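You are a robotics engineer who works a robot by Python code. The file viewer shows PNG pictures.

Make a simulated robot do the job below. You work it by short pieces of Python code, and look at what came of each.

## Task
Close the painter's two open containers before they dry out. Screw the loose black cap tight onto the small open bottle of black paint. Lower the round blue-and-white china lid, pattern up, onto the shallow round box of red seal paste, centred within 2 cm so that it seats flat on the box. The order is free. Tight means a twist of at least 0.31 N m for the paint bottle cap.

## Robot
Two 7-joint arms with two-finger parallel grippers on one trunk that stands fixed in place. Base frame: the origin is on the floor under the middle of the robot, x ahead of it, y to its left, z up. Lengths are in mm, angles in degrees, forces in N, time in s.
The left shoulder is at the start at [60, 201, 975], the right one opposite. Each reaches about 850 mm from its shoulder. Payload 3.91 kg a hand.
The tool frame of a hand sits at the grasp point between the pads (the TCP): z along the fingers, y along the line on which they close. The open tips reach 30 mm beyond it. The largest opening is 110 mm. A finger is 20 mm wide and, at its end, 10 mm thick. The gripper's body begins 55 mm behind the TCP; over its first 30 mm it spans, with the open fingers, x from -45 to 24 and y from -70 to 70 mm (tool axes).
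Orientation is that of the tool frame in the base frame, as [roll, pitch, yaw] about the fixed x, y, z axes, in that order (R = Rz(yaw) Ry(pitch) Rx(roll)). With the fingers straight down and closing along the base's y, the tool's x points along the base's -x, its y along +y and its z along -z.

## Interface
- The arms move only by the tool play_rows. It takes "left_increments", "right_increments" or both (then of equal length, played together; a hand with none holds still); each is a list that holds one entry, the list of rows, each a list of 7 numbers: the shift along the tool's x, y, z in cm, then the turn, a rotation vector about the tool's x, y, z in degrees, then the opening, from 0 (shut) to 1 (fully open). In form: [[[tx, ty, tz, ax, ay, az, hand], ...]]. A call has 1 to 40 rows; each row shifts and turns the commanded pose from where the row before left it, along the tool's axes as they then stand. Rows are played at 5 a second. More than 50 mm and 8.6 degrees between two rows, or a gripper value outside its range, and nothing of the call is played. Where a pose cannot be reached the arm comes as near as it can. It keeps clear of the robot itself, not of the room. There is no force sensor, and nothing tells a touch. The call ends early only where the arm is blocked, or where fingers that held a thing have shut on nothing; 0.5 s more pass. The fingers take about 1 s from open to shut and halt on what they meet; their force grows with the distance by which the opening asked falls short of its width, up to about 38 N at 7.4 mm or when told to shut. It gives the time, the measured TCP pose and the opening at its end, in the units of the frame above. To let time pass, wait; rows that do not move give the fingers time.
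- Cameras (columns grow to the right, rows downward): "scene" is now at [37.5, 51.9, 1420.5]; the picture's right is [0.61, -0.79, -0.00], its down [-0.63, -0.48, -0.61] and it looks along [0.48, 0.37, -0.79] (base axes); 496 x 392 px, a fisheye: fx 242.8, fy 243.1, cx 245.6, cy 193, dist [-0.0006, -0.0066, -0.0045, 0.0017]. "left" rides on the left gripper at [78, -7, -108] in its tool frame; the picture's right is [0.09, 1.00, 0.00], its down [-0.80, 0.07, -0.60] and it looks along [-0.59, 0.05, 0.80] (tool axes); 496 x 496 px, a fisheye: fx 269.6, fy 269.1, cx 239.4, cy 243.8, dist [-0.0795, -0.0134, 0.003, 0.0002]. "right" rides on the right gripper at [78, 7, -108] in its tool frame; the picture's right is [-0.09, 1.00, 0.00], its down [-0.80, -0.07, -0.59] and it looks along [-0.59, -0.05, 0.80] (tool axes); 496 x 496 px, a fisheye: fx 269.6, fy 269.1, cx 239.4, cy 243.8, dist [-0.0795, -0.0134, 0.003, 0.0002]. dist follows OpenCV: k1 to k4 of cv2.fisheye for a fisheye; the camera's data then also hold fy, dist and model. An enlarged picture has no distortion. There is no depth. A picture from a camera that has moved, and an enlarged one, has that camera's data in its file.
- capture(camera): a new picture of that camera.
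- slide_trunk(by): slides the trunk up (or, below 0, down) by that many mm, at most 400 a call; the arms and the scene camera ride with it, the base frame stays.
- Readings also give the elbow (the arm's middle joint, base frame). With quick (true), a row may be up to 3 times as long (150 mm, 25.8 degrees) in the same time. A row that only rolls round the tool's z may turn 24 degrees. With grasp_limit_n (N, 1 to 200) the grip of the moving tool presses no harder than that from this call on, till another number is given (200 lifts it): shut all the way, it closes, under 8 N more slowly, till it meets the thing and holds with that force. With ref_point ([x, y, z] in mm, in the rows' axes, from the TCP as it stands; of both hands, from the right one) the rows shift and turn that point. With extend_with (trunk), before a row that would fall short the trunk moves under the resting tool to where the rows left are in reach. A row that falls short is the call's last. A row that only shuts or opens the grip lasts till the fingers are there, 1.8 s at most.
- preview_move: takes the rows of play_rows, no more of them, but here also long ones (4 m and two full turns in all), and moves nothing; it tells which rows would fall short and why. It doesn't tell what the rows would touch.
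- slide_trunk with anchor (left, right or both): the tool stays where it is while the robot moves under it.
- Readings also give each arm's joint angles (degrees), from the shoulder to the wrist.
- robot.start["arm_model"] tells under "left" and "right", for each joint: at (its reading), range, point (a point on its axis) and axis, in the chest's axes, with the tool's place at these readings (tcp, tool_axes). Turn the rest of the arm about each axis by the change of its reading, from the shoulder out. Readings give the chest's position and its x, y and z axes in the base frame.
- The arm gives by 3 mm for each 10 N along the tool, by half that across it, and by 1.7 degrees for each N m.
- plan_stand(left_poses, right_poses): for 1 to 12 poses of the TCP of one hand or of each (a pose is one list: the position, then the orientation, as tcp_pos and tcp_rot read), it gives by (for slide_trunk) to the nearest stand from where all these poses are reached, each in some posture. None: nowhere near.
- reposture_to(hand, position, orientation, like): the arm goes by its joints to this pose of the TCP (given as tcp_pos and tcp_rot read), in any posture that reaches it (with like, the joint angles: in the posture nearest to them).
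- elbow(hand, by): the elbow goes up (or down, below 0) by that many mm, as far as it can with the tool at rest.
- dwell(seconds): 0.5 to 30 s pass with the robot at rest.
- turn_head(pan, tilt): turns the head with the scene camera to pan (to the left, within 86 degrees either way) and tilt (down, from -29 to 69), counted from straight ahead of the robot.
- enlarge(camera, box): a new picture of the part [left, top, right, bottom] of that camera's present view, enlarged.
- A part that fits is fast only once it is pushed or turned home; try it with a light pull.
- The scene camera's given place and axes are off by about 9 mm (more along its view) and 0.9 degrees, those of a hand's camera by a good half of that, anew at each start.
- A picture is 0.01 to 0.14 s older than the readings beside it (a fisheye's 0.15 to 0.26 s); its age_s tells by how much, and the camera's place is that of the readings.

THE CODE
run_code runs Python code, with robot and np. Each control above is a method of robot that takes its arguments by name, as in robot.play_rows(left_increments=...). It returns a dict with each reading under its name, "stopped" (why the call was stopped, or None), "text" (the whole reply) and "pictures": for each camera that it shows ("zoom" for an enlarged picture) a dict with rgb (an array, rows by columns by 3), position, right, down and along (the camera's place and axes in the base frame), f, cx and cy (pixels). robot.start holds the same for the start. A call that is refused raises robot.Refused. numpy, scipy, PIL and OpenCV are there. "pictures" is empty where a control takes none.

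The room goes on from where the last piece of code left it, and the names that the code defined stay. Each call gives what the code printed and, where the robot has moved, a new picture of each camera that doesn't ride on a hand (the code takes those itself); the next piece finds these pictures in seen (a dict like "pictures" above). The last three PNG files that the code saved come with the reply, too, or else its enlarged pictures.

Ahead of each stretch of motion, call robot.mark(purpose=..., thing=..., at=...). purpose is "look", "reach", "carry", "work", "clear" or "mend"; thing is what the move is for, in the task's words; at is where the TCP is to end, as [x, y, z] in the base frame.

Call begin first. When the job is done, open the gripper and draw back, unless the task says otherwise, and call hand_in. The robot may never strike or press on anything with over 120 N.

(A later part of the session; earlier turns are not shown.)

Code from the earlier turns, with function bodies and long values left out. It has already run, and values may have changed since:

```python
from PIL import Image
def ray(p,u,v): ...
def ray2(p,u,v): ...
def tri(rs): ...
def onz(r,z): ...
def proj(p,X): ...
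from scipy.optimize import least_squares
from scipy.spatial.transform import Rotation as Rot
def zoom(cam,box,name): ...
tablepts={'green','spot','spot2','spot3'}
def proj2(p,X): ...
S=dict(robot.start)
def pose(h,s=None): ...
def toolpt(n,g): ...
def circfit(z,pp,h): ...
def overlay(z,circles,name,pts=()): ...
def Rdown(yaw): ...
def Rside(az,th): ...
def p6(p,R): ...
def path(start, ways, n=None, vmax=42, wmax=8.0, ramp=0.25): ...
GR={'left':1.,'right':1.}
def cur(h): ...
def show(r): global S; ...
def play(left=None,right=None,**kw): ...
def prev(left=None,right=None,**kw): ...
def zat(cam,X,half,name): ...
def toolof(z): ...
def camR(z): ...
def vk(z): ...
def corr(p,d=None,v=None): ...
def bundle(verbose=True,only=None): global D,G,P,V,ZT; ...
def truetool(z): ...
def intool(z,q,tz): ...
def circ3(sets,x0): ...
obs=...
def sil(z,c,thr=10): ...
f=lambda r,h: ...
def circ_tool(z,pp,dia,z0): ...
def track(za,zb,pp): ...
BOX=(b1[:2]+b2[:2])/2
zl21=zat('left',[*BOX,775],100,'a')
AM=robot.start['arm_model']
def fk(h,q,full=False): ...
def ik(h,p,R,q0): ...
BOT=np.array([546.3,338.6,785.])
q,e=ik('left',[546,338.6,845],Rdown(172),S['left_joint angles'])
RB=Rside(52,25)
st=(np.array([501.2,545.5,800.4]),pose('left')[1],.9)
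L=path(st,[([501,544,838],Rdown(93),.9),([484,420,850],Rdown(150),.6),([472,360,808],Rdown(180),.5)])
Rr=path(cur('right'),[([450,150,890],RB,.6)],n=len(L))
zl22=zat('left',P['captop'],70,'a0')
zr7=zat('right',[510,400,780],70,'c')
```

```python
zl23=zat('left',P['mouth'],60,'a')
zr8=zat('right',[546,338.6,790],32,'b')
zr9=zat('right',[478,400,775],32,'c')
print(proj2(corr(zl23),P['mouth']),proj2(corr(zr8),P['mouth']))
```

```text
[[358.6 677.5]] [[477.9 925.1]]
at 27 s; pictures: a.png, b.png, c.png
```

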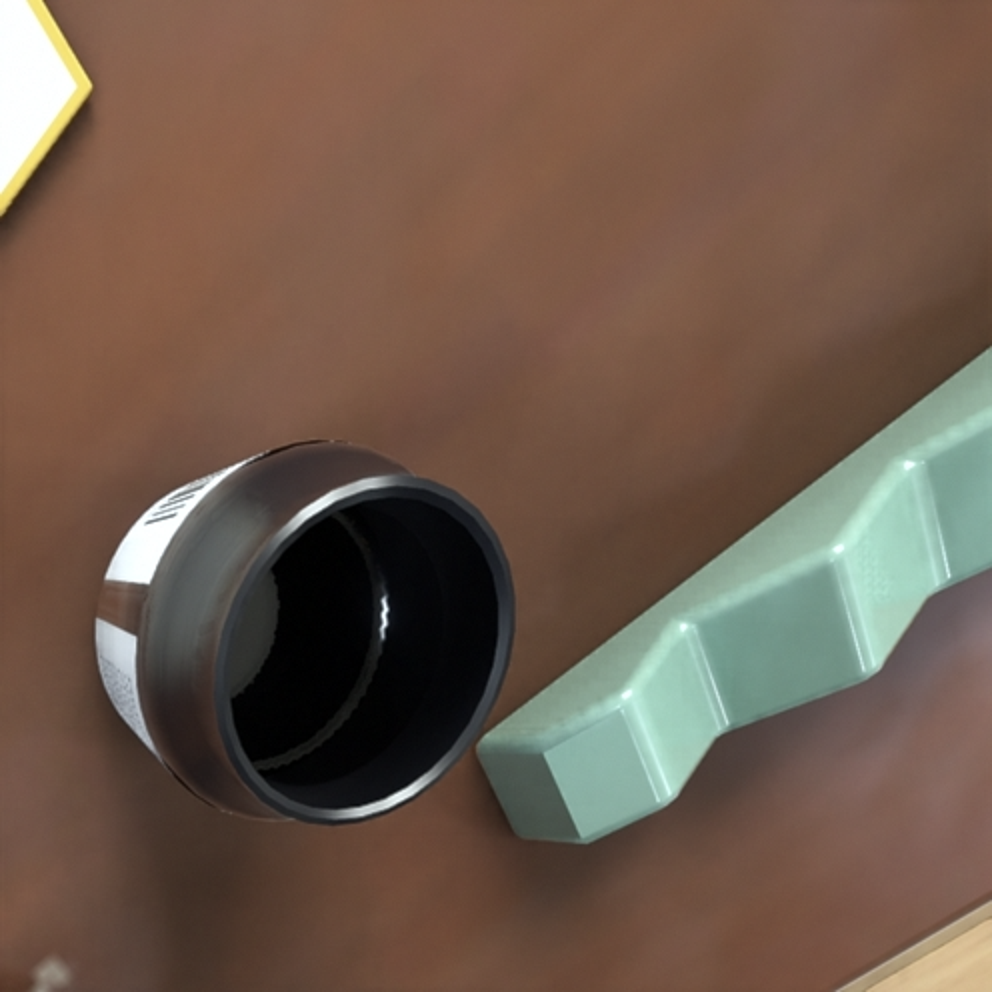

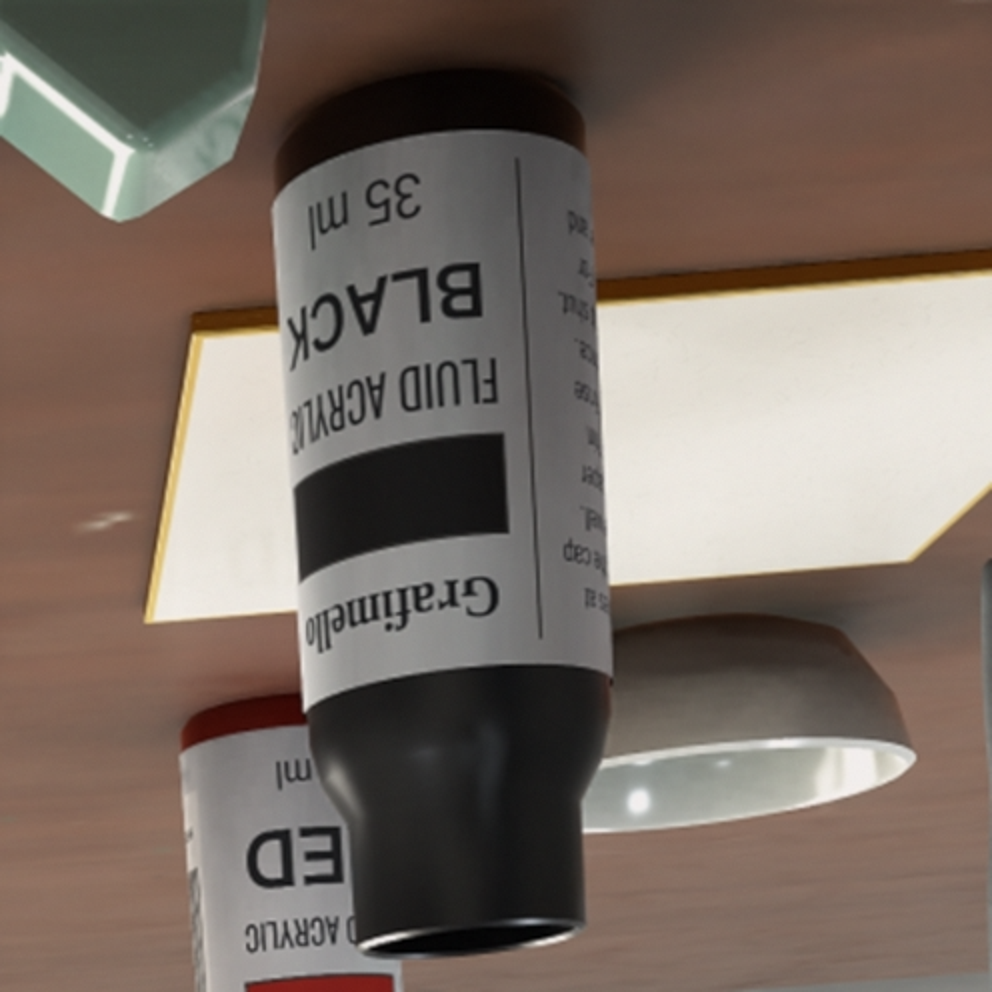

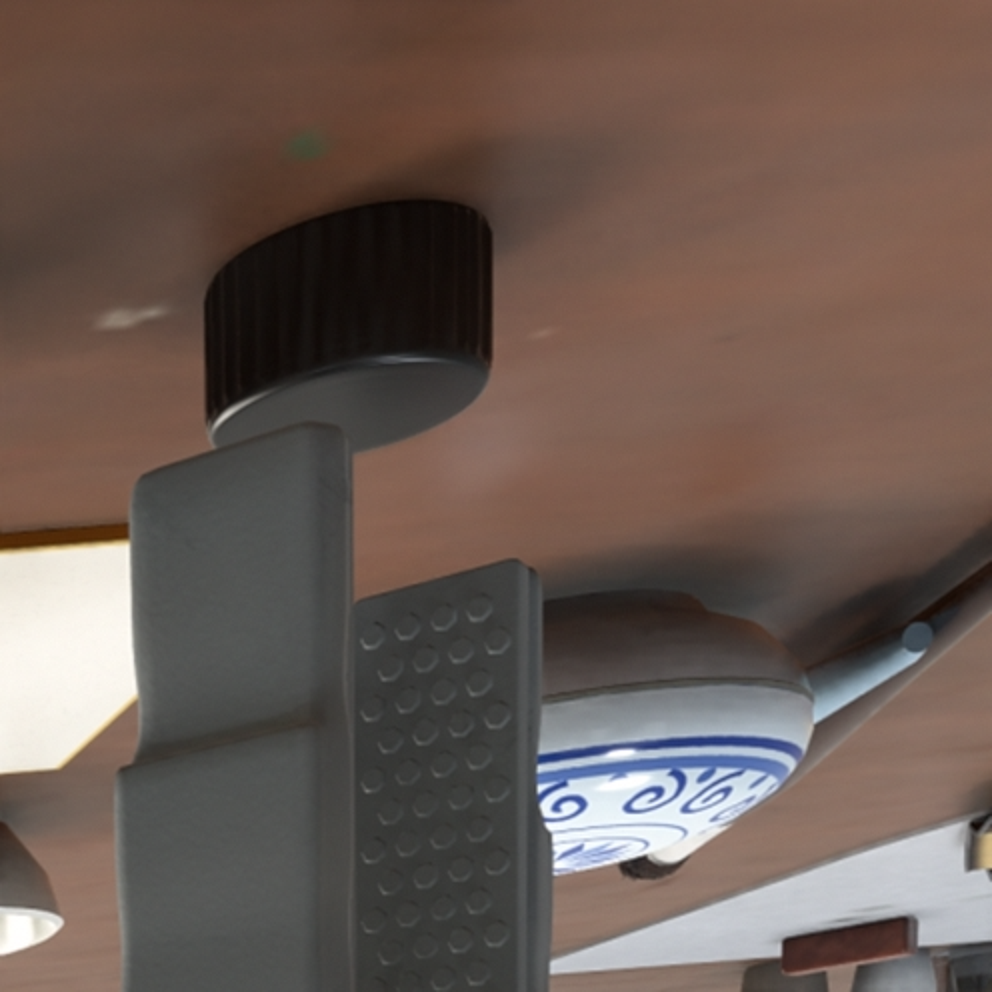

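```python
c,dia,e=circfit(zl23,[(215,690),(395,475),(517,610),(335,825),(270,540),(470,750),(240,775),(485,512)],825.4); print(c,dia,e)
m23=proj2(corr(zl23),[*c,825.4])[0]
c,dia,e=circfit(zl22,[(347,518),(492,383),(637,515),(495,647)],764.9); print(c,dia,e)
c22=proj2(corr(zl22),[*c,764.9])[0]
obs+=[('mouth',zl23,tuple(m23)),('pc2',zl23,(93,88)),('captop',zl22,tuple(c22)),('green',zl22,(760,538)),('wsp',zl22,(583,250)),('wsp',zr9,(118,320)),
('green',zr9,(306,145)),('spot',zr9,(543,333)),('captop',zr9,(349,406)),('mouth',zr8,(470,937)),('pc2',zr8,(190,330)),('pc3',zr8,(144,623)),('pc4',zr8,(915,561)),('brush',zr7,(738,599)),('red',zr7,(67,138))]
tablepts.add('wsp')
bundle(only=('captop','mouth','green','pc2'))
print('left true',truetool(zl22)[0],'right true',truetool(zr8)[0])
print('cap in tool',circ_tool(zl22,[(347,518),(492,383),(637,515),(495,647)],29.3,43), intool(zl22,c22,truetool(zl22)[0][2]-P['captop'][2]))
# bottle profile from the side
def onaxisplane(z,q,c):
    o,d=ray2(corr(z),*q); t=((c[:2]-o[:2])@d[:2])/(d[:2]@d[:2]); X=o+t*d; return round(np.linalg.norm(X[:2]-c[:2]),1),round(X[2],1)
for q in [(273,200),(587,155),(303,712),(612,685),(312,750),(606,735),(350,830),(583,800),(355,940),(586,925)]: print(q,onaxisplane(zr8,q,P['mouth']))
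print('rest top',tri([ray2(corr(zr8),120,220),ray2(corr(zl23),655,750)]))
```

```text
[547.2 338.4] 23.8 [ 0.  -0.1 -0.1 -0.   0.1  0.1 -0.   0. ]
[473.3 360.5] 29.3 [ 0. -0.  0. -0.]
  res pc2 right [-1.   3.2] 1.6
  res captop left [3.  1.4] 1.9
cost 30.62335976746197 ZT 749.6066917721726 0.7683033021010692 G [  9.7  55.7  29.9  22.7 -63.6  25.4  46.4]
scene [2.56, 1.25, 3.73, -0.18, -0.18, -0.11] [1.81, 1.44, 1.35, 0.12, 0.14, 0.12]
left [-3.68, 2.46, -4.87, 0.09, 0.27, -0.2] [0.23, 0.44, 0.69, 0.1, 0.08, 0.08]
right [-0.11, -0.74, 11.59, 0.47, 0.06, 0.06] [0.18, 0.43, 0.67, 0.1, 0.08, 0.07]
left [230.8 465.8 935.3] [-0.1, -0.22, 1.0, 0.01, 0.02, 0.04]
left [ 252.1  428.3 1133.1] [-0.18, -0.1, 0.07, 0.01, -0.04, -0.0]
left [385.  458.6 956.4] [-0.89, 0.72, -0.78, -0.02, 0.01, 0.02]
left [549.7 365.4 916.4] [0.01, 0.37, 0.01, -0.01, 0.04, -0.06]
right [363.2  50.7 865.1] [0.66, -0.65, 0.01, 0.06, -0.05, 0.01]
right [ 367.    10.7 1133.8] [0.05, 0.15, -0.45, -0.01, 0.07, -0.05]
scene [  37.5   51.9 1420.5] [0.03, 0.17, 0.03, -0.02, -0.01, -0.01]
scene [  37.6   52.1 1420.5] [0.03, -0.14, -0.0, 0.02, 0.0, 0.0]
captop [472.5 360.  764.6] [0.5 0.5 0.8]
green [466.  329.5 749.6] [0.5 0.5 0.8]
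mouth [546.7 338.4 825.4] [0.5 0.5 0.8]
pc2 [594.2 361.7 751.3] [0.6 0.5 0.8]
left true [471.4 358.4 808. ] right true [449.  150.7 889.4]
cap in tool (array([ 1.4, -1.9, 42.8]), np.float64(0.0029601437654918072)) [ 1.1 -1.9 43.4]
(273, 200) (np.float64(15.3), np.float64(754.5))
(587, 155) (np.float64(15.2), np.float64(754.3))
(303, 712) (np.float64(15.5), np.float64(802.2))
(612, 685) (np.float64(15.3), np.float64(802.9))
(312, 750) (np.float64(14.9), np.float64(805.9))
(606, 735) (np.float64(14.5), np.float64(807.5))
(350, 830) (np.float64(11.5), np.float64(813.9))
(583, 800) (np.float64(11.9), np.float64(813.4))
(355, 940) (np.float64(11.7), np.float64(824.7))
(586, 925) (np.float64(11.6), np.float64(825.5))
rest top (array([539.6, 280.2, 772.1]), [np.float64(0.48824135151344505), np.float64(0.4882413515133206)])
at 27 s; pictures: none, as the robot has not moved
```

```python
dz=807.9-781.2
rows=[[.12*f,-.19*f,dz/10*f,0,0,0,g] for f,g in zip((.22,.36,.27,.15),(.47,.43,.4,.4))]+[[0,0,0,0,0,0,0]]
r=play(left=rows,grasp_limit_n=200)
zl24=zat('left',P['captop'],60,'a')
zr10=zat('right',[478,370,765],25,'b')
print(toolof(zl24)[0])
```

```text
stopped None t 29.5 chest [2.1, 1.1, 976.2]
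left [472.9, 362.6, 780.2] [-179.9, -0.1, -0.3] 28.4 [-10.7, 44.6, -44.6, 94.9, 16.4, 42.6, 146.2] [291.6, 243.5, 1217.0]
right [449.9, 150.2, 890.5] [-180.0, 64.9, -127.8] 66.8 [-72.3, 59.9, -46.5, 116.9, -32.0, -48.0, 38.8] [149.4, 2.5, 1230.6]
[471.1 360.9 781. ]
at 30 s; pictures: scene, a.png, b.png
```

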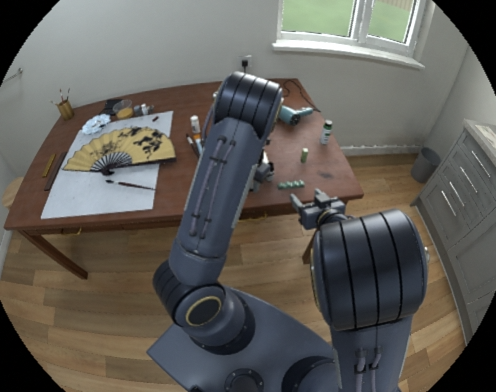

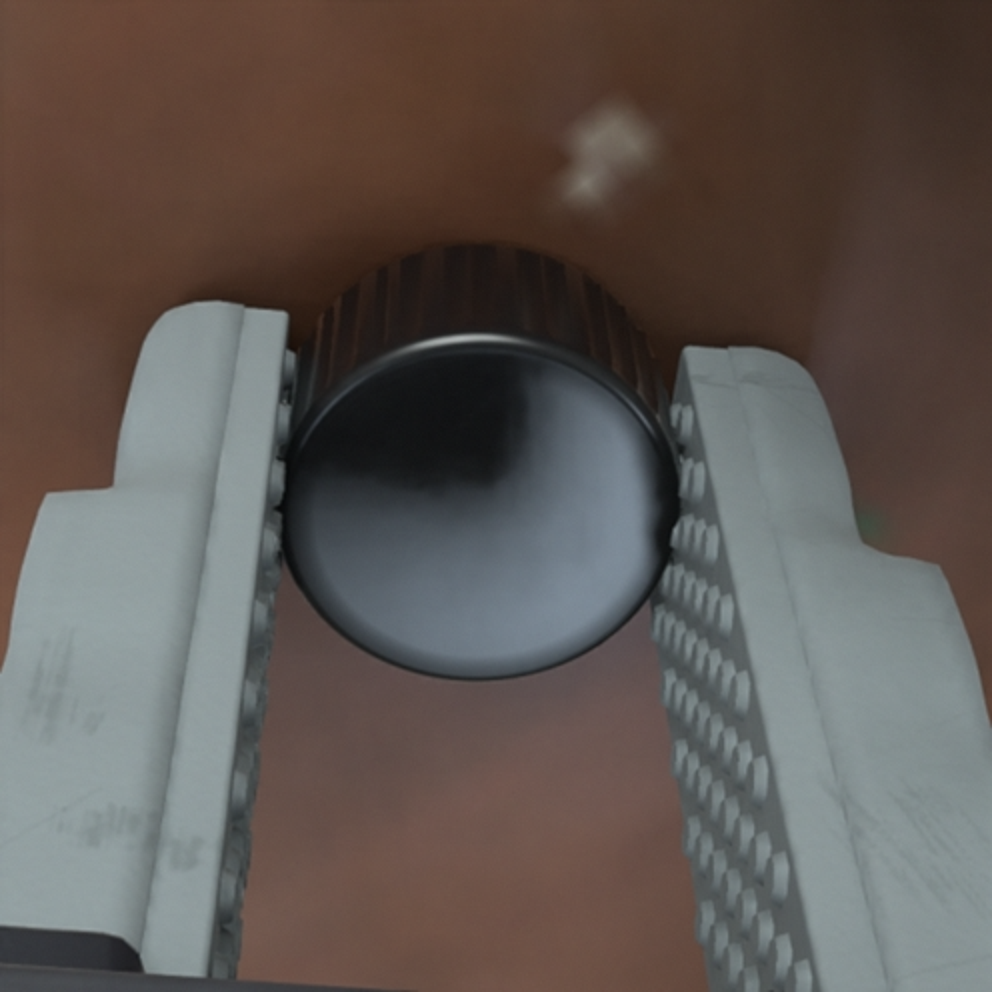

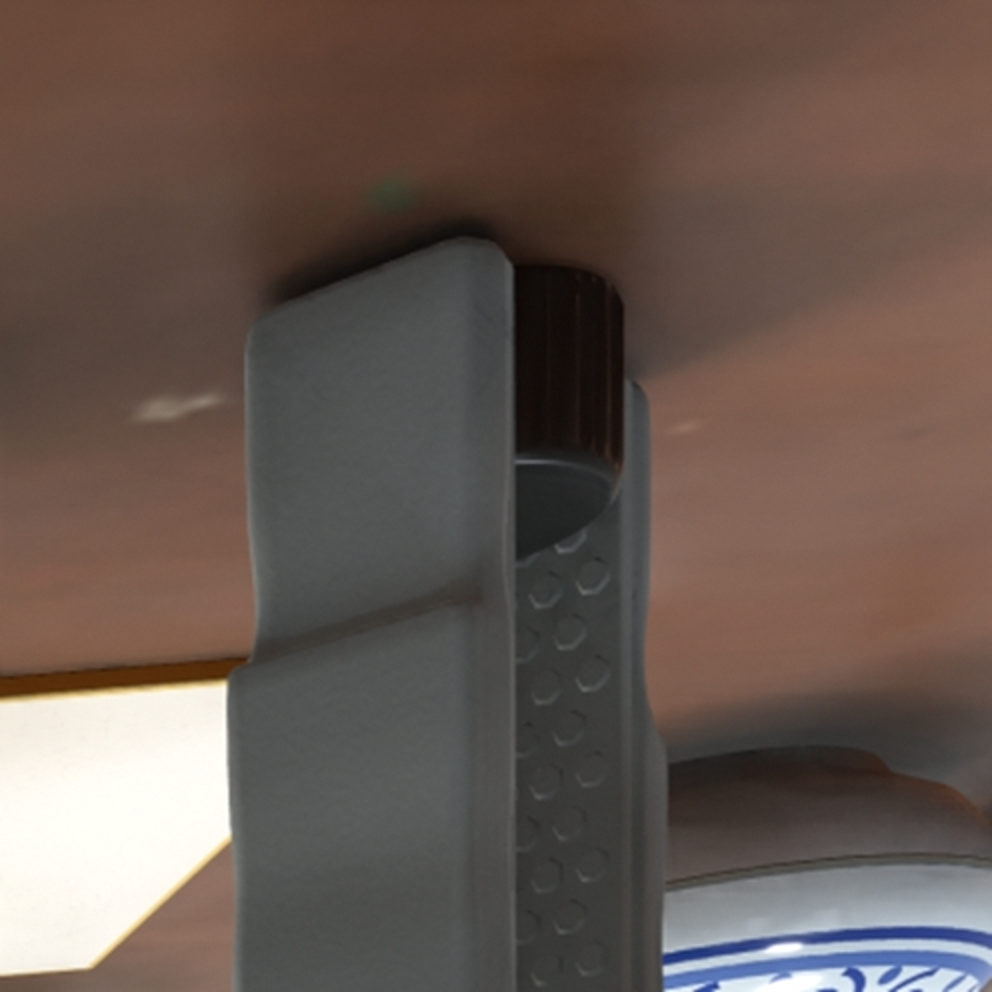

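```python
print('cap in tool',circ_tool(zl24,[(283,500),(480,332),(679,500),(485,681)],29.3,17))
M=P['mouth'].copy(); BOT=np.array([M[0],M[1],782.])
st=(np.array([472.4,360.8,780.9]),pose('left')[1],0)
L=path(st,[([476,360,845],Rdown(182),0),([505,351,877],Rdown(185),0),([M[0],M[1],872],Rdown(188),0)],n=10)
sr=(np.array([449.5,150.4,890.1]),pose('right')[1],.6)
Rr=path(sr,[(BOT-85*RB[:,2],RB,.6),(BOT-15*RB[:,2],RB,.5)],n=14)
L+=[[0,0,0,0,0,0,0]]*4
prev(left=L,right=Rr)
```

```text
cap in tool (array([ 0.7,  0.3, 17.7]), np.float64(0.1654607777315107))
every row is in reach
at 30 s; pictures: scene
```

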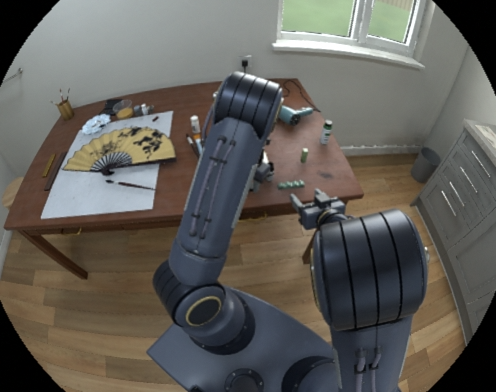

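```python
robot.mark(purpose='carry',thing='loose black cap',at=[float(M[0]),float(M[1]),850])
r=play(left=L,right=Rr)
zr11=zat('right',[M[0],M[1],800],85,'a0')
overlay(zr11,[(M,23.6),((M[0],M[1],802.5),30.8),((M[0],M[1],754.4),30.8)],'a')
zl25=zat('left',M,70,'b0')
overlay(zl25,[(M,23.6)],'b')
zs13=zat('scene',[520,300,800],45,'c')
print(toolof(zr11)[0],toolof(zl25)[0],BOT-15*RB[:,2])
for n in 'abc': Image.open(n+'.png').save(n+'.png')
```

```text
stopped None t 32.9 chest [2.5, 1.4, 975.8]
left [546.8, 339.0, 871.0] [-180.0, -0.3, 8.0] 28.4 [-17.2, 46.2, -49.6, 76.0, 16.4, 62.9, 161.5] [292.1, 214.5, 1216.8]
right [538.7, 327.2, 788.8] [179.9, 64.9, -128.3] 56.7 [-63.1, 88.6, -36.8, 69.5, -23.8, -27.5, 44.9] [215.1, 79.7, 1083.3]
[537.6 327.  788.9] [545.1 339.4 872.5] [538.4 327.7 788.3]
at 33 s; pictures: scene, a.png, b.png, c.png
```

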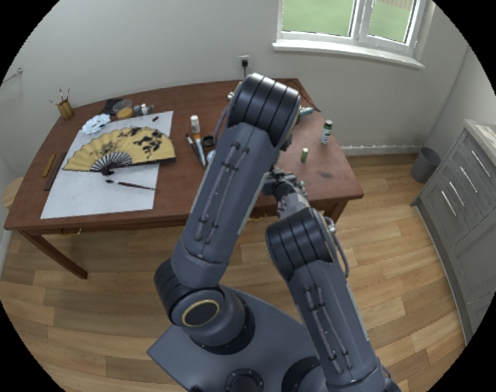

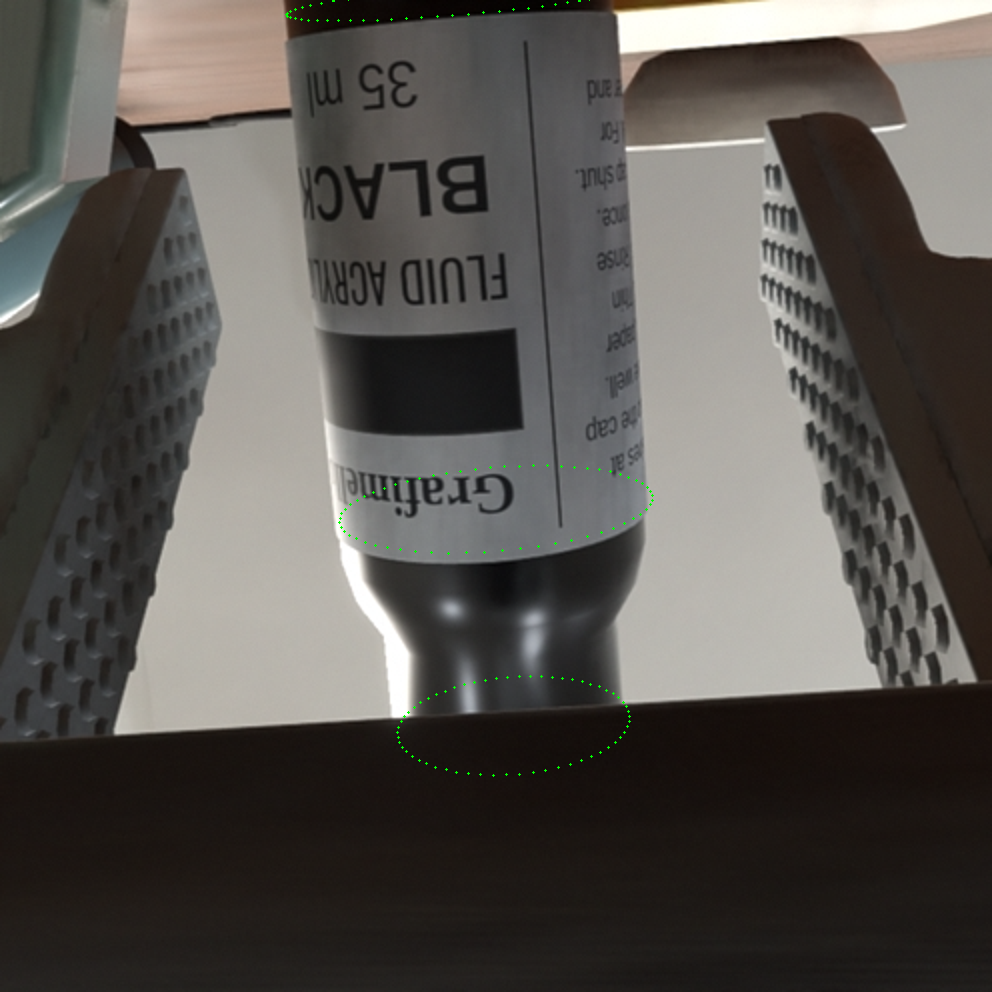

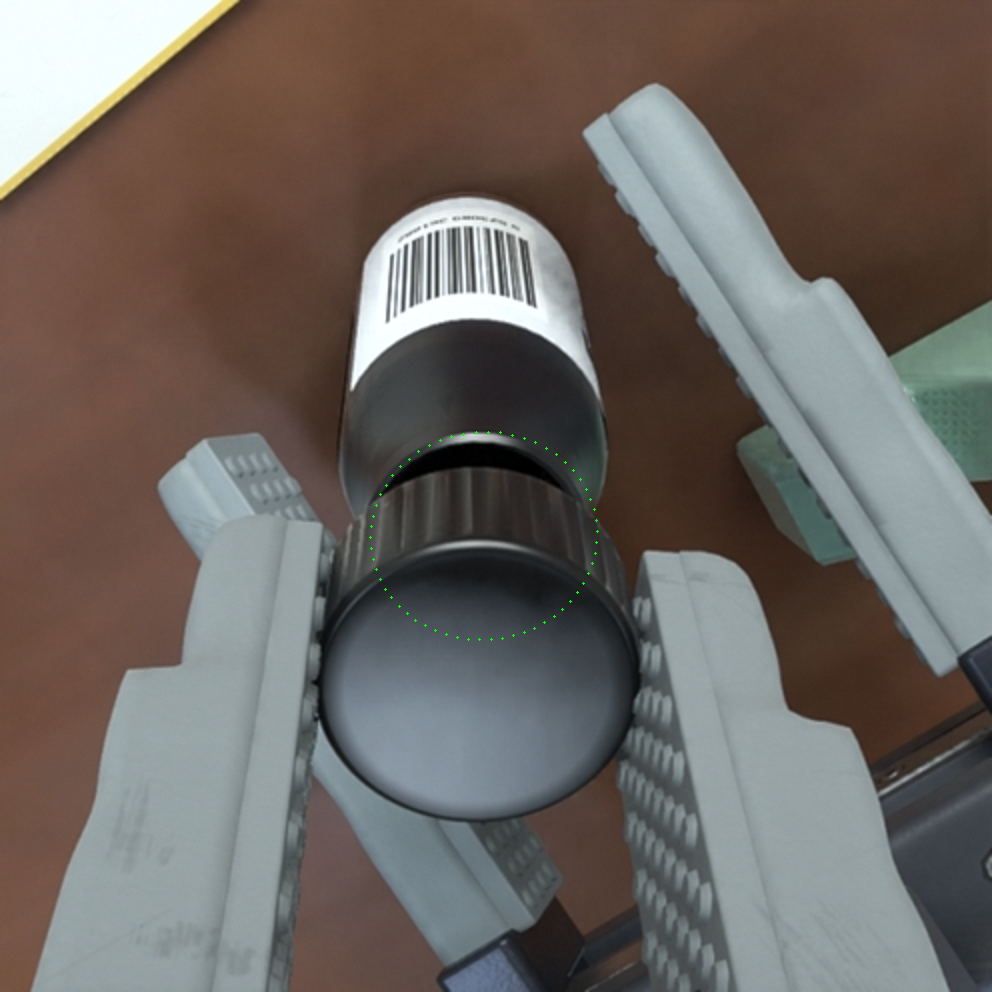

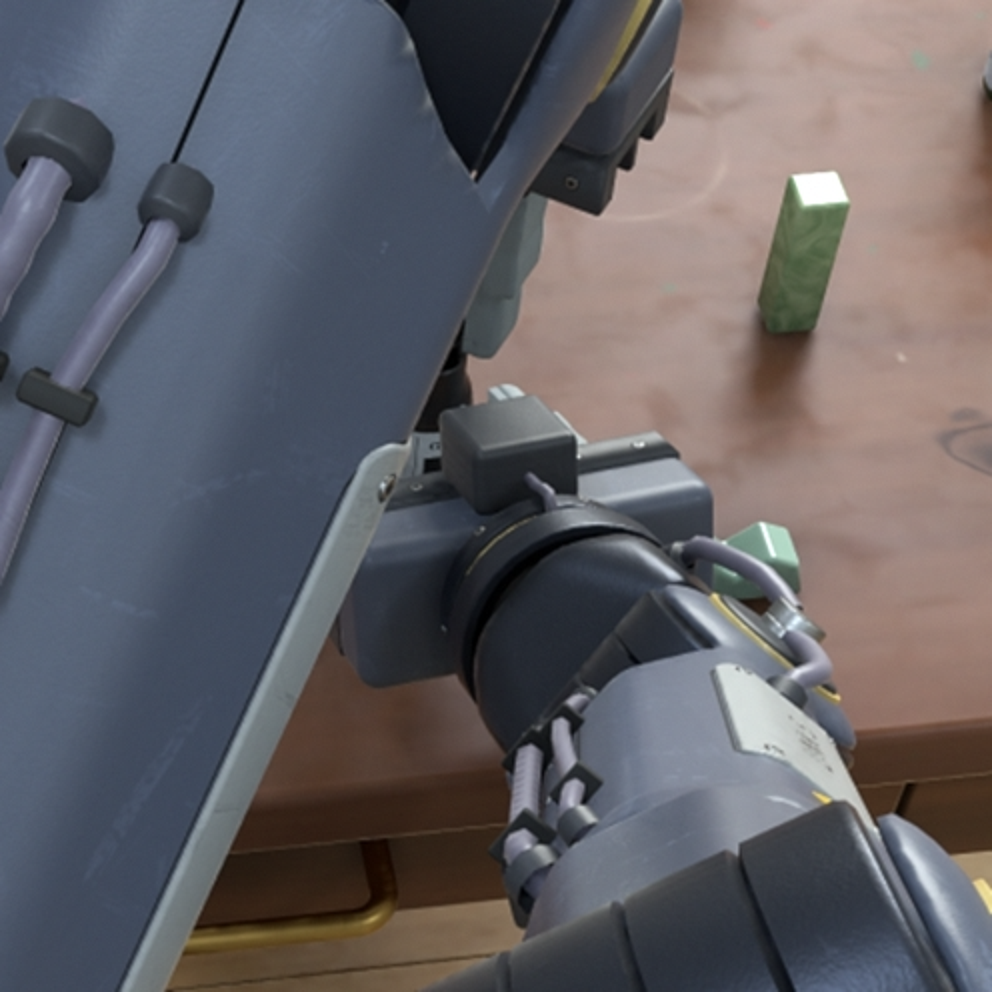

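```python
robot.mark(purpose='reach',thing='small open bottle of black paint',at=[538.4,327.7,788.3])
r=play(right=[[0,0,0,0,0,0,0]],grasp_limit_n=200)
zr12=zat('right',[M[0],M[1],790],95,'a0')
overlay(zr12,[(M,23.6),((M[0],M[1],802.5),30.8),((M[0],M[1],754.4),30.8)],'a')
zl26=zat('left',M,50,'b0')
overlay(zl26,[(M,23.6)],'b')
print(toolof(zr12)[0],toolof(zl26)[0])
```

```text
stopped None t 34.1 chest [2.5, 1.4, 975.8]
left [546.9, 338.9, 871.0] [-180.0, -0.3, 8.0] 28.4 [-17.2, 46.2, -49.6, 76.0, 16.4, 62.9, 161.6] [292.1, 214.5, 1216.8]
right [538.9, 327.6, 788.5] [-179.8, 65.2, -127.8] 29.2 [-63.2, 88.8, -37.1, 69.4, -23.3, -27.7, 44.6] [212.6, 79.1, 1085.6]
[539.3 328.  787.3] [545.1 339.4 872.4]
at 34 s; pictures: scene, a.png, b0.png, b.png
```

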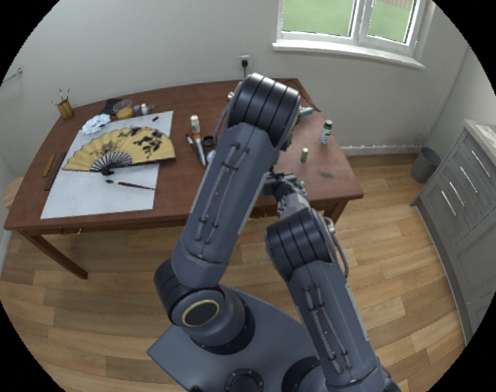

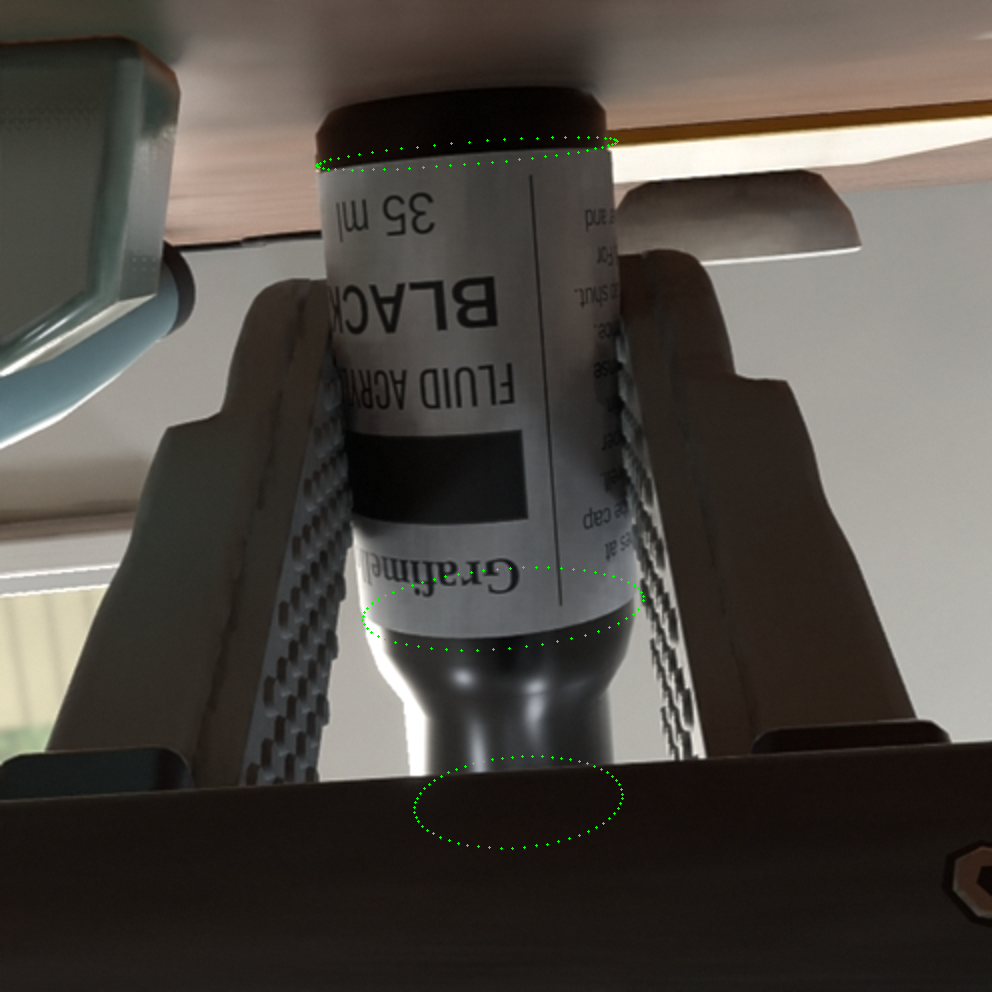

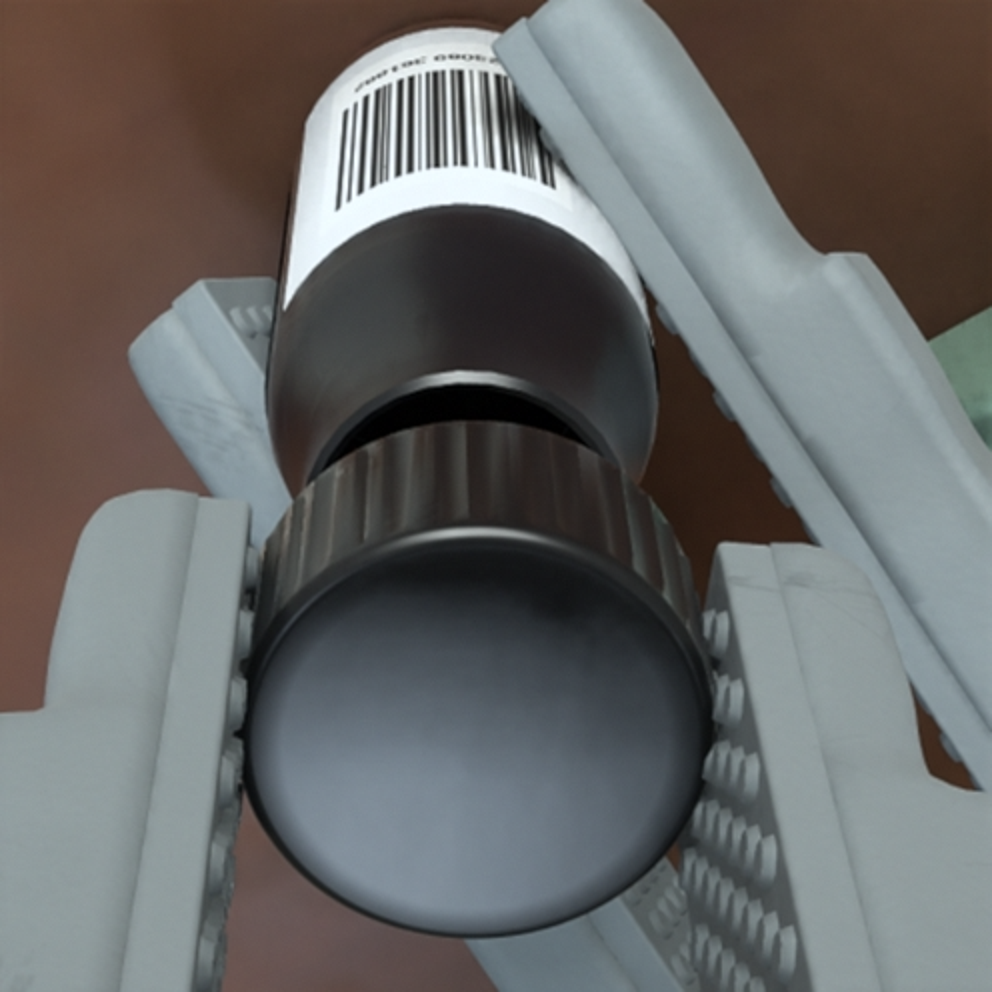

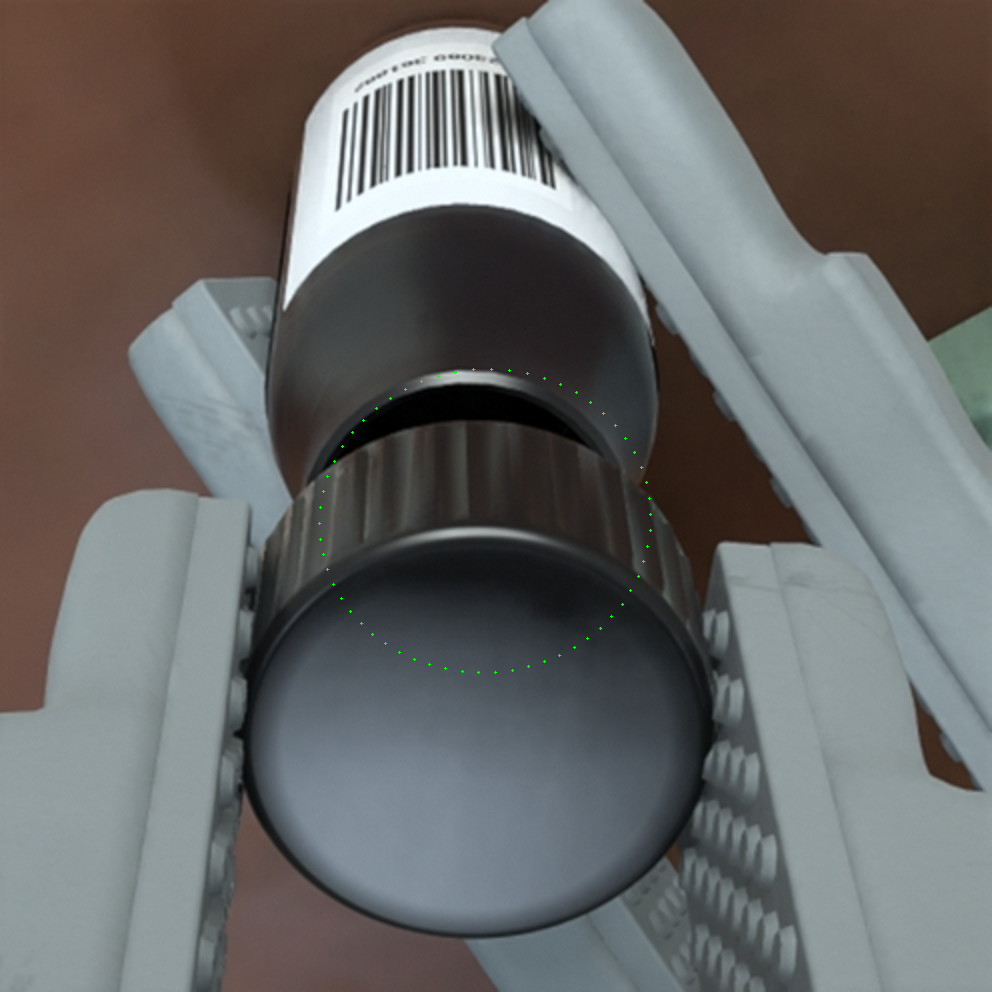

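```python
print('cap',circ_tool(zl26,[(243,735),(475,523),(715,735),(482,938)],29.3,17))
def cfix(z,e,tz,dia):
    X=np.array([intool(z,q,tz)[:2] for q in e]); s=least_squares(lambda c:np.linalg.norm(X-c,axis=1)-dia/2,[0,0]); return s.x,s.fun
for tz in (31,32,33): print('capbottom',tz,*cfix(zl26,[(470,421),(380,439),(305,485),(565,438),(645,490)],tz,29.5))
for tz in (45.5,46.5,47.5):
    print('mouth',tz,*cfix(zl26,[(470,369),(400,386),(350,419),(313,468),(540,385),(590,418),(622,465)],tz,23.7))
    print('  label',*cfix(zl26,[(465,204),(370,227),(300,287),(560,227),(635,302)],tz+23.6,30.8))
print(pose('left')[1][:,2].round(4).tolist(),toolof(zl26)[1][:,2].round(4).tolist())
```

```text
cap (array([ 1.2,  0.2, 17. ]), np.float64(0.14019114158926094))
capbottom 31 [ 1.4 -0.1] [-0.1 -0.   0.1 -0.   0.1]
capbottom 32 [ 1. -0.] [-0.1 -0.1  0.1 -0.   0.1]
capbottom 33 [0.6 0. ] [-0.1 -0.1  0.2 -0.   0.1]
mouth 45.5 [ 1.5 -0. ] [ 0.2 -0.1 -0.1  0.   0.  -0.  -0.1]
  label [ 1.3 -0.1] [ 0.  -0.  -0.   0.1 -0.1]
mouth 46.5 [1.1 0. ] [ 0.1 -0.1 -0.1  0.  -0.  -0.  -0.1]
  label [ 1. -0.] [-0.  -0.   0.   0.1 -0. ]
mouth 47.5 [0.7 0.1] [ 0.1 -0.1 -0.1  0.1 -0.   0.  -0. ]
  label [0.6 0. ] [-0. -0.  0.  0. -0.]
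[0.0052, 0.0007, -1.0] [0.0052, 0.0013, -0.9999]
at 34 s; pictures: none, as the robot has not moved
```

```python
robot.mark(purpose='carry',thing='loose black cap',at=[546.5,339,846.5])
r=play(left=[[0,0,v,0,0,0,0] for v in (.4,.65,.55,.4,.3,.2)])
zl27=zoom('left',[190,140,290,240],'a')
zr13=zat('right',[M[0],M[1],808],45,'b')
print(toolof(zl27)[0])
```

```text
stopped None t 35.5 chest [2.5, 1.4, 975.8]
left [546.9, 338.8, 848.0] [-180.0, -0.1, 7.9] 28.4 [-15.7, 48.3, -48.6, 76.9, 17.5, 60.1, 160.9] [303.2, 213.5, 1207.4]
right [539.1, 326.6, 788.8] [179.9, 65.1, -128.1] 29.2 [-63.0, 88.8, -37.0, 69.4, -23.5, -27.6, 44.7] [212.6, 79.1, 1085.6]
[546.4 338.  848.4]
at 36 s; pictures: scene, a.png, b.png
```

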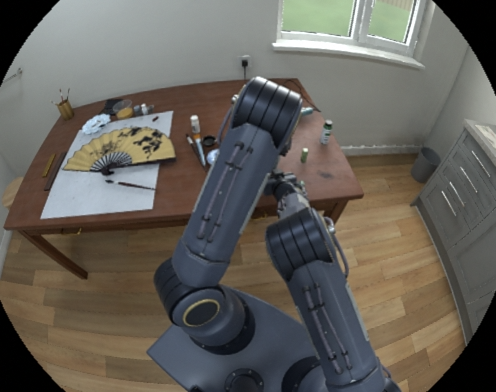

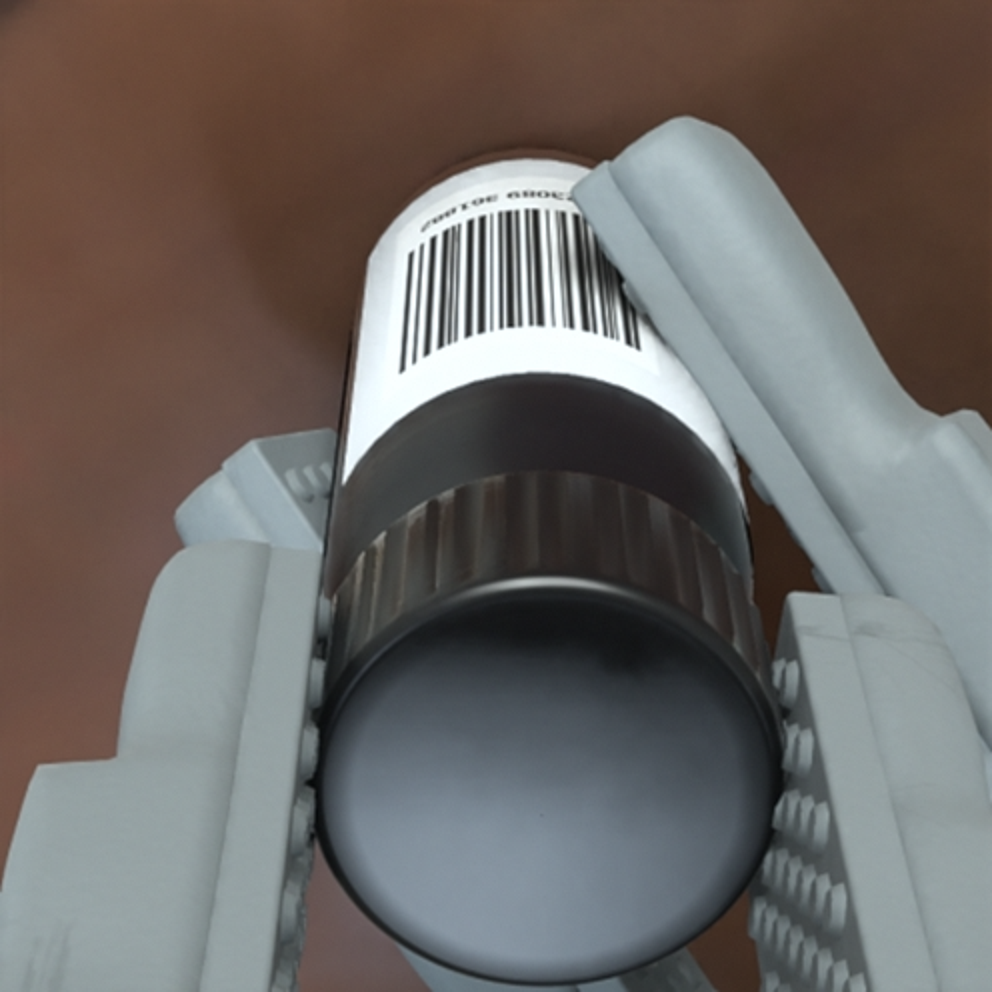

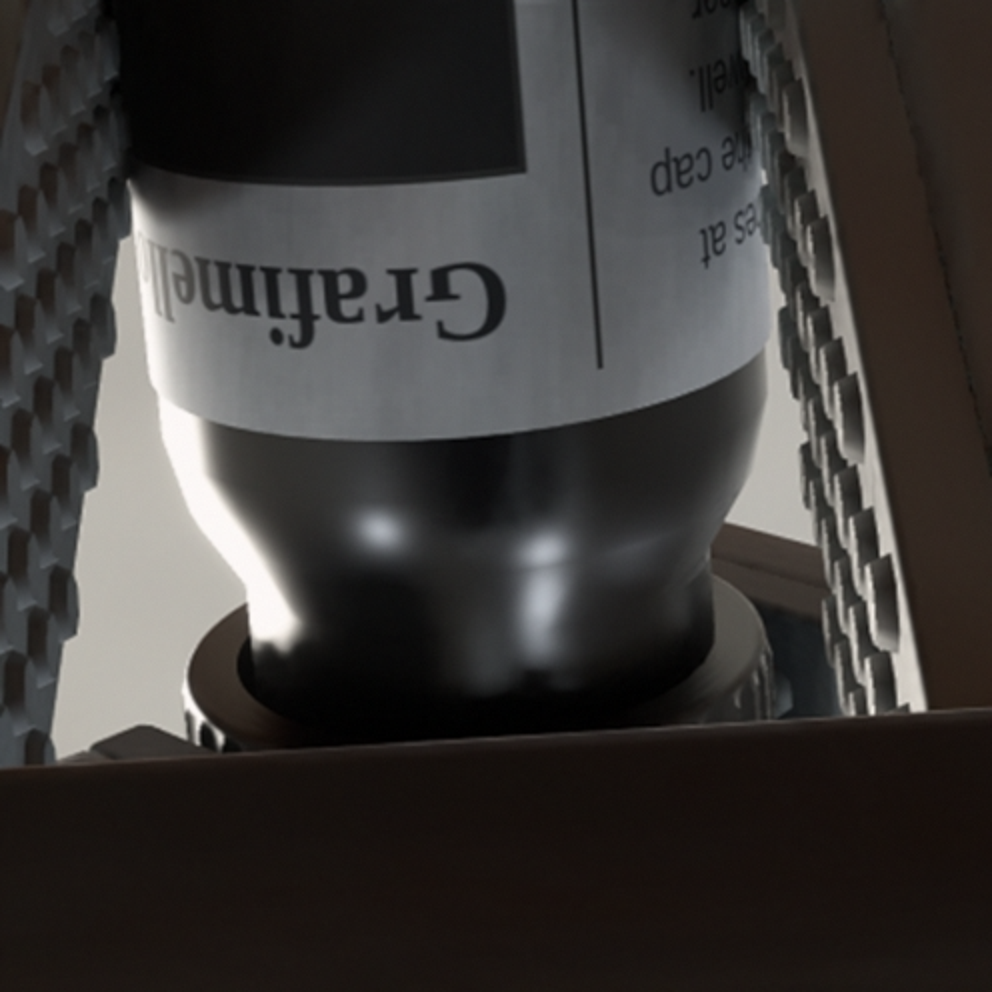

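```python
for tz in (45,46,47): print(tz,*cfix(zl27,[(545,372),(440,393),(365,455),(650,402),(725,470)],tz,30.8))
print('cap',circ_tool(zl27,[(314,785),(548,574),(783,790),(550,986)],29.3,17))
def turn(total,dz,step=17):
    n=int(np.ceil(abs(total)/step))+1; w=np.r_[.5,np.ones(n-2),.5]; w/=w.sum()
    return [[0,0,dz/10*f,0,0,total*f,GR['left']] for f in w]
try: prev(left=turn(315,2.5),ref_point=[.9,0,0])
except Exception as e: print(e)
```

```text
45 [ 1.6 -0.1] [ 0.1  0.1 -0.1 -0.1 -0. ]
46 [ 1.2 -0.1] [ 0.   0.1 -0.1 -0.1  0. ]
47 [ 0.9 -0. ] [ 0.   0.1 -0.1 -0.1  0. ]
cap (array([ 1. ,  0.2, 17.1]), np.float64(0.12784671602424602))
every row is in reach
at 36 s; pictures: scene
```

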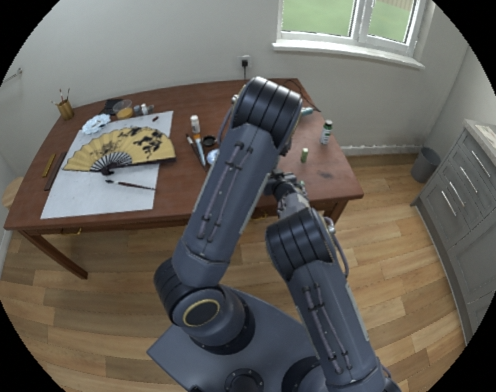

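```python
robot.mark(purpose='work',thing='loose black cap',at=[546.5,338.5,845.5])
r=play(left=turn(255,1.7),ref_point=[.9,0,0])
def look(i):
    a=zoom('left',[190,140,290,240],'a'); b=zat('right',[M[0],M[1],808],45,'b'); print(toolof(a)[0]); return a,b
zl28,zr14=look(0)
```

```text
stopped None t 39.1 chest [2.4, 1.7, 975.8]
left [549.1, 338.1, 845.7] [-179.8, -0.2, 113.5] 28.4 [16.1, 40.4, 7.4, 76.3, -28.0, 62.7, -64.1] [269.9, 348.6, 1195.3]
right [538.9, 326.3, 788.8] [-179.9, 65.1, -128.5] 29.2 [-63.5, 88.9, -37.3, 69.6, -22.4, -27.4, 44.5] [210.4, 79.6, 1087.9]
[549.2 338.6 846.2]
at 39 s; pictures: scene, a.png, b.png
```

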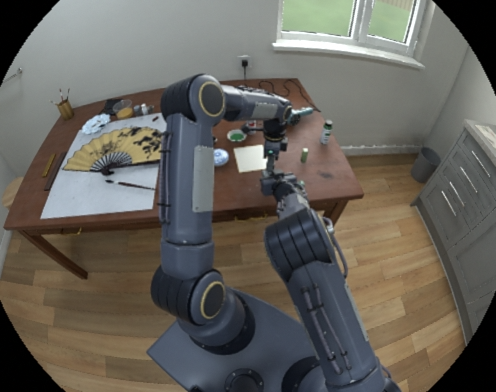

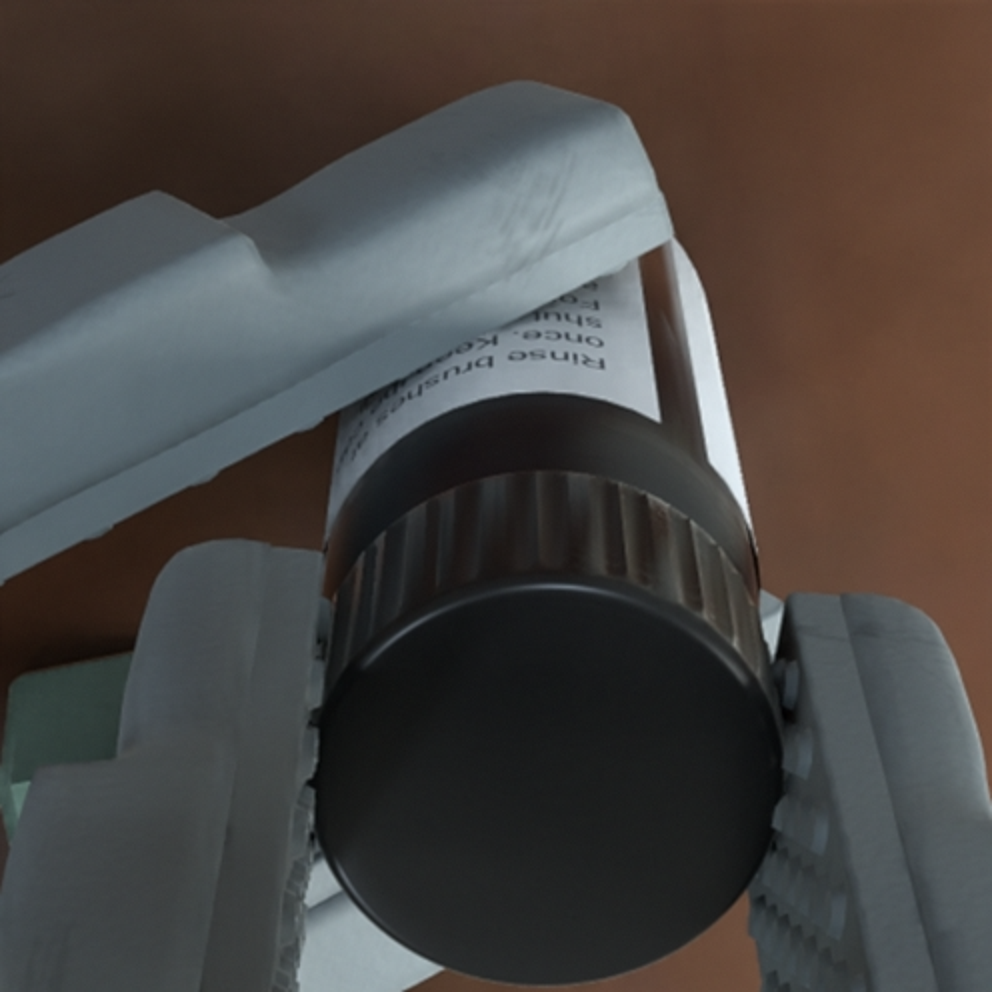

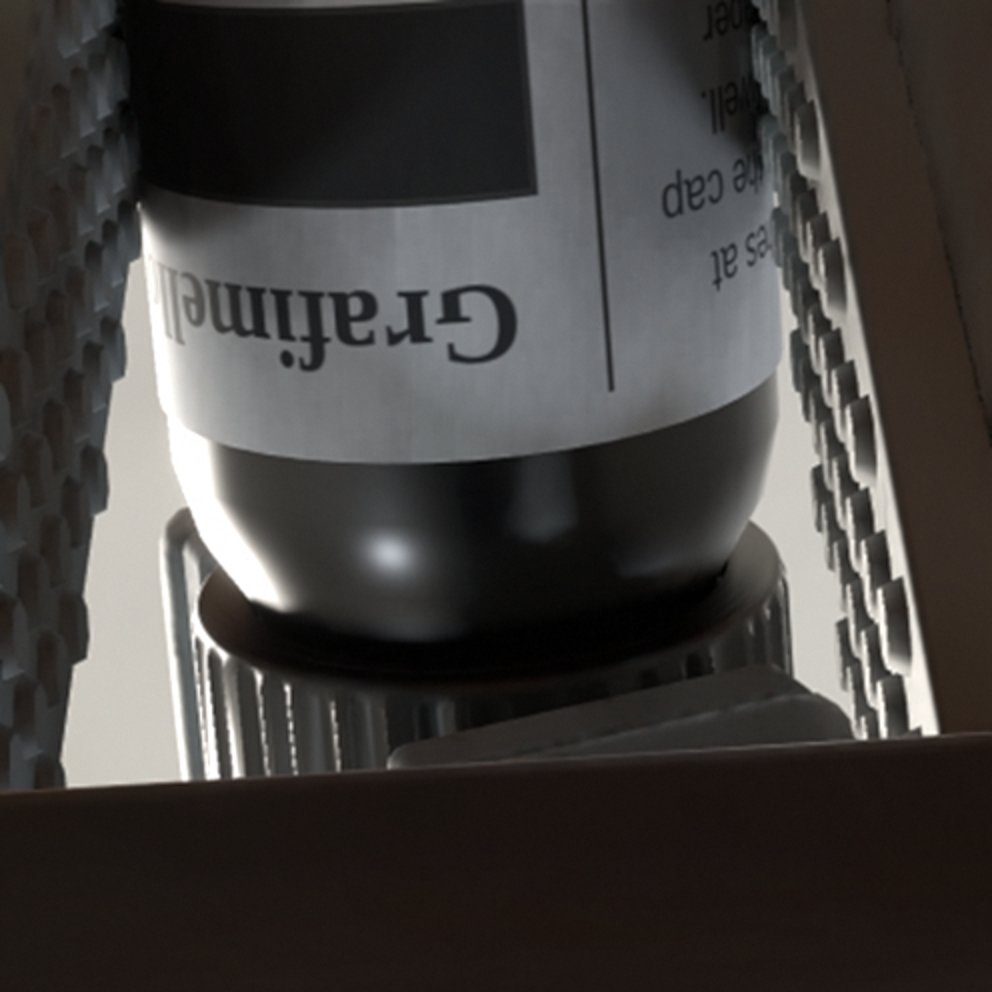

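```python
def look(i):
    a=zoom('left',[210,170,280,240],'a'); b=zoom('right',[195,185,295,285],'b'); print(toolof(a)[0]); return a,b
la0,rb0=look(0)
r=play(left=turn(45,.6,step=12),ref_point=[.9,0,0])
la1,rb1=look(0)
def cmp(a0,a1,b0,b1):
    A=np.vstack([a0['rgb'][:248],a1['rgb'][:248]]); A=(255*(A/255.)**.6).astype(np.uint8)
    Image.fromarray(A).resize((992,992),Image.BICUBIC).save('a.png')
    Image.fromarray(np.hstack([b0['rgb'],b1['rgb']])).resize((1488,744),Image.BICUBIC).save('b.png')
cmp(la0,la1,rb0,rb1)
```

```text
[549.2 338.6 846.2]
stopped None t 40.6 chest [1.2, 1.6, 975.2]
left [548.5, 340.2, 845.1] [179.8, 0.1, 68.4] 28.6 [22.8, 41.1, 18.0, 76.8, -35.2, 64.3, -105.2] [264.5, 371.7, 1189.5]
right [538.6, 326.4, 788.8] [-179.8, 65.1, -129.3] 28.1 [-64.1, 89.3, -37.8, 69.6, -20.8, -26.9, 44.2] [207.9, 82.4, 1084.8]
[547.5 338.3 845.2]
at 41 s; pictures: scene, a.png, b.png
```

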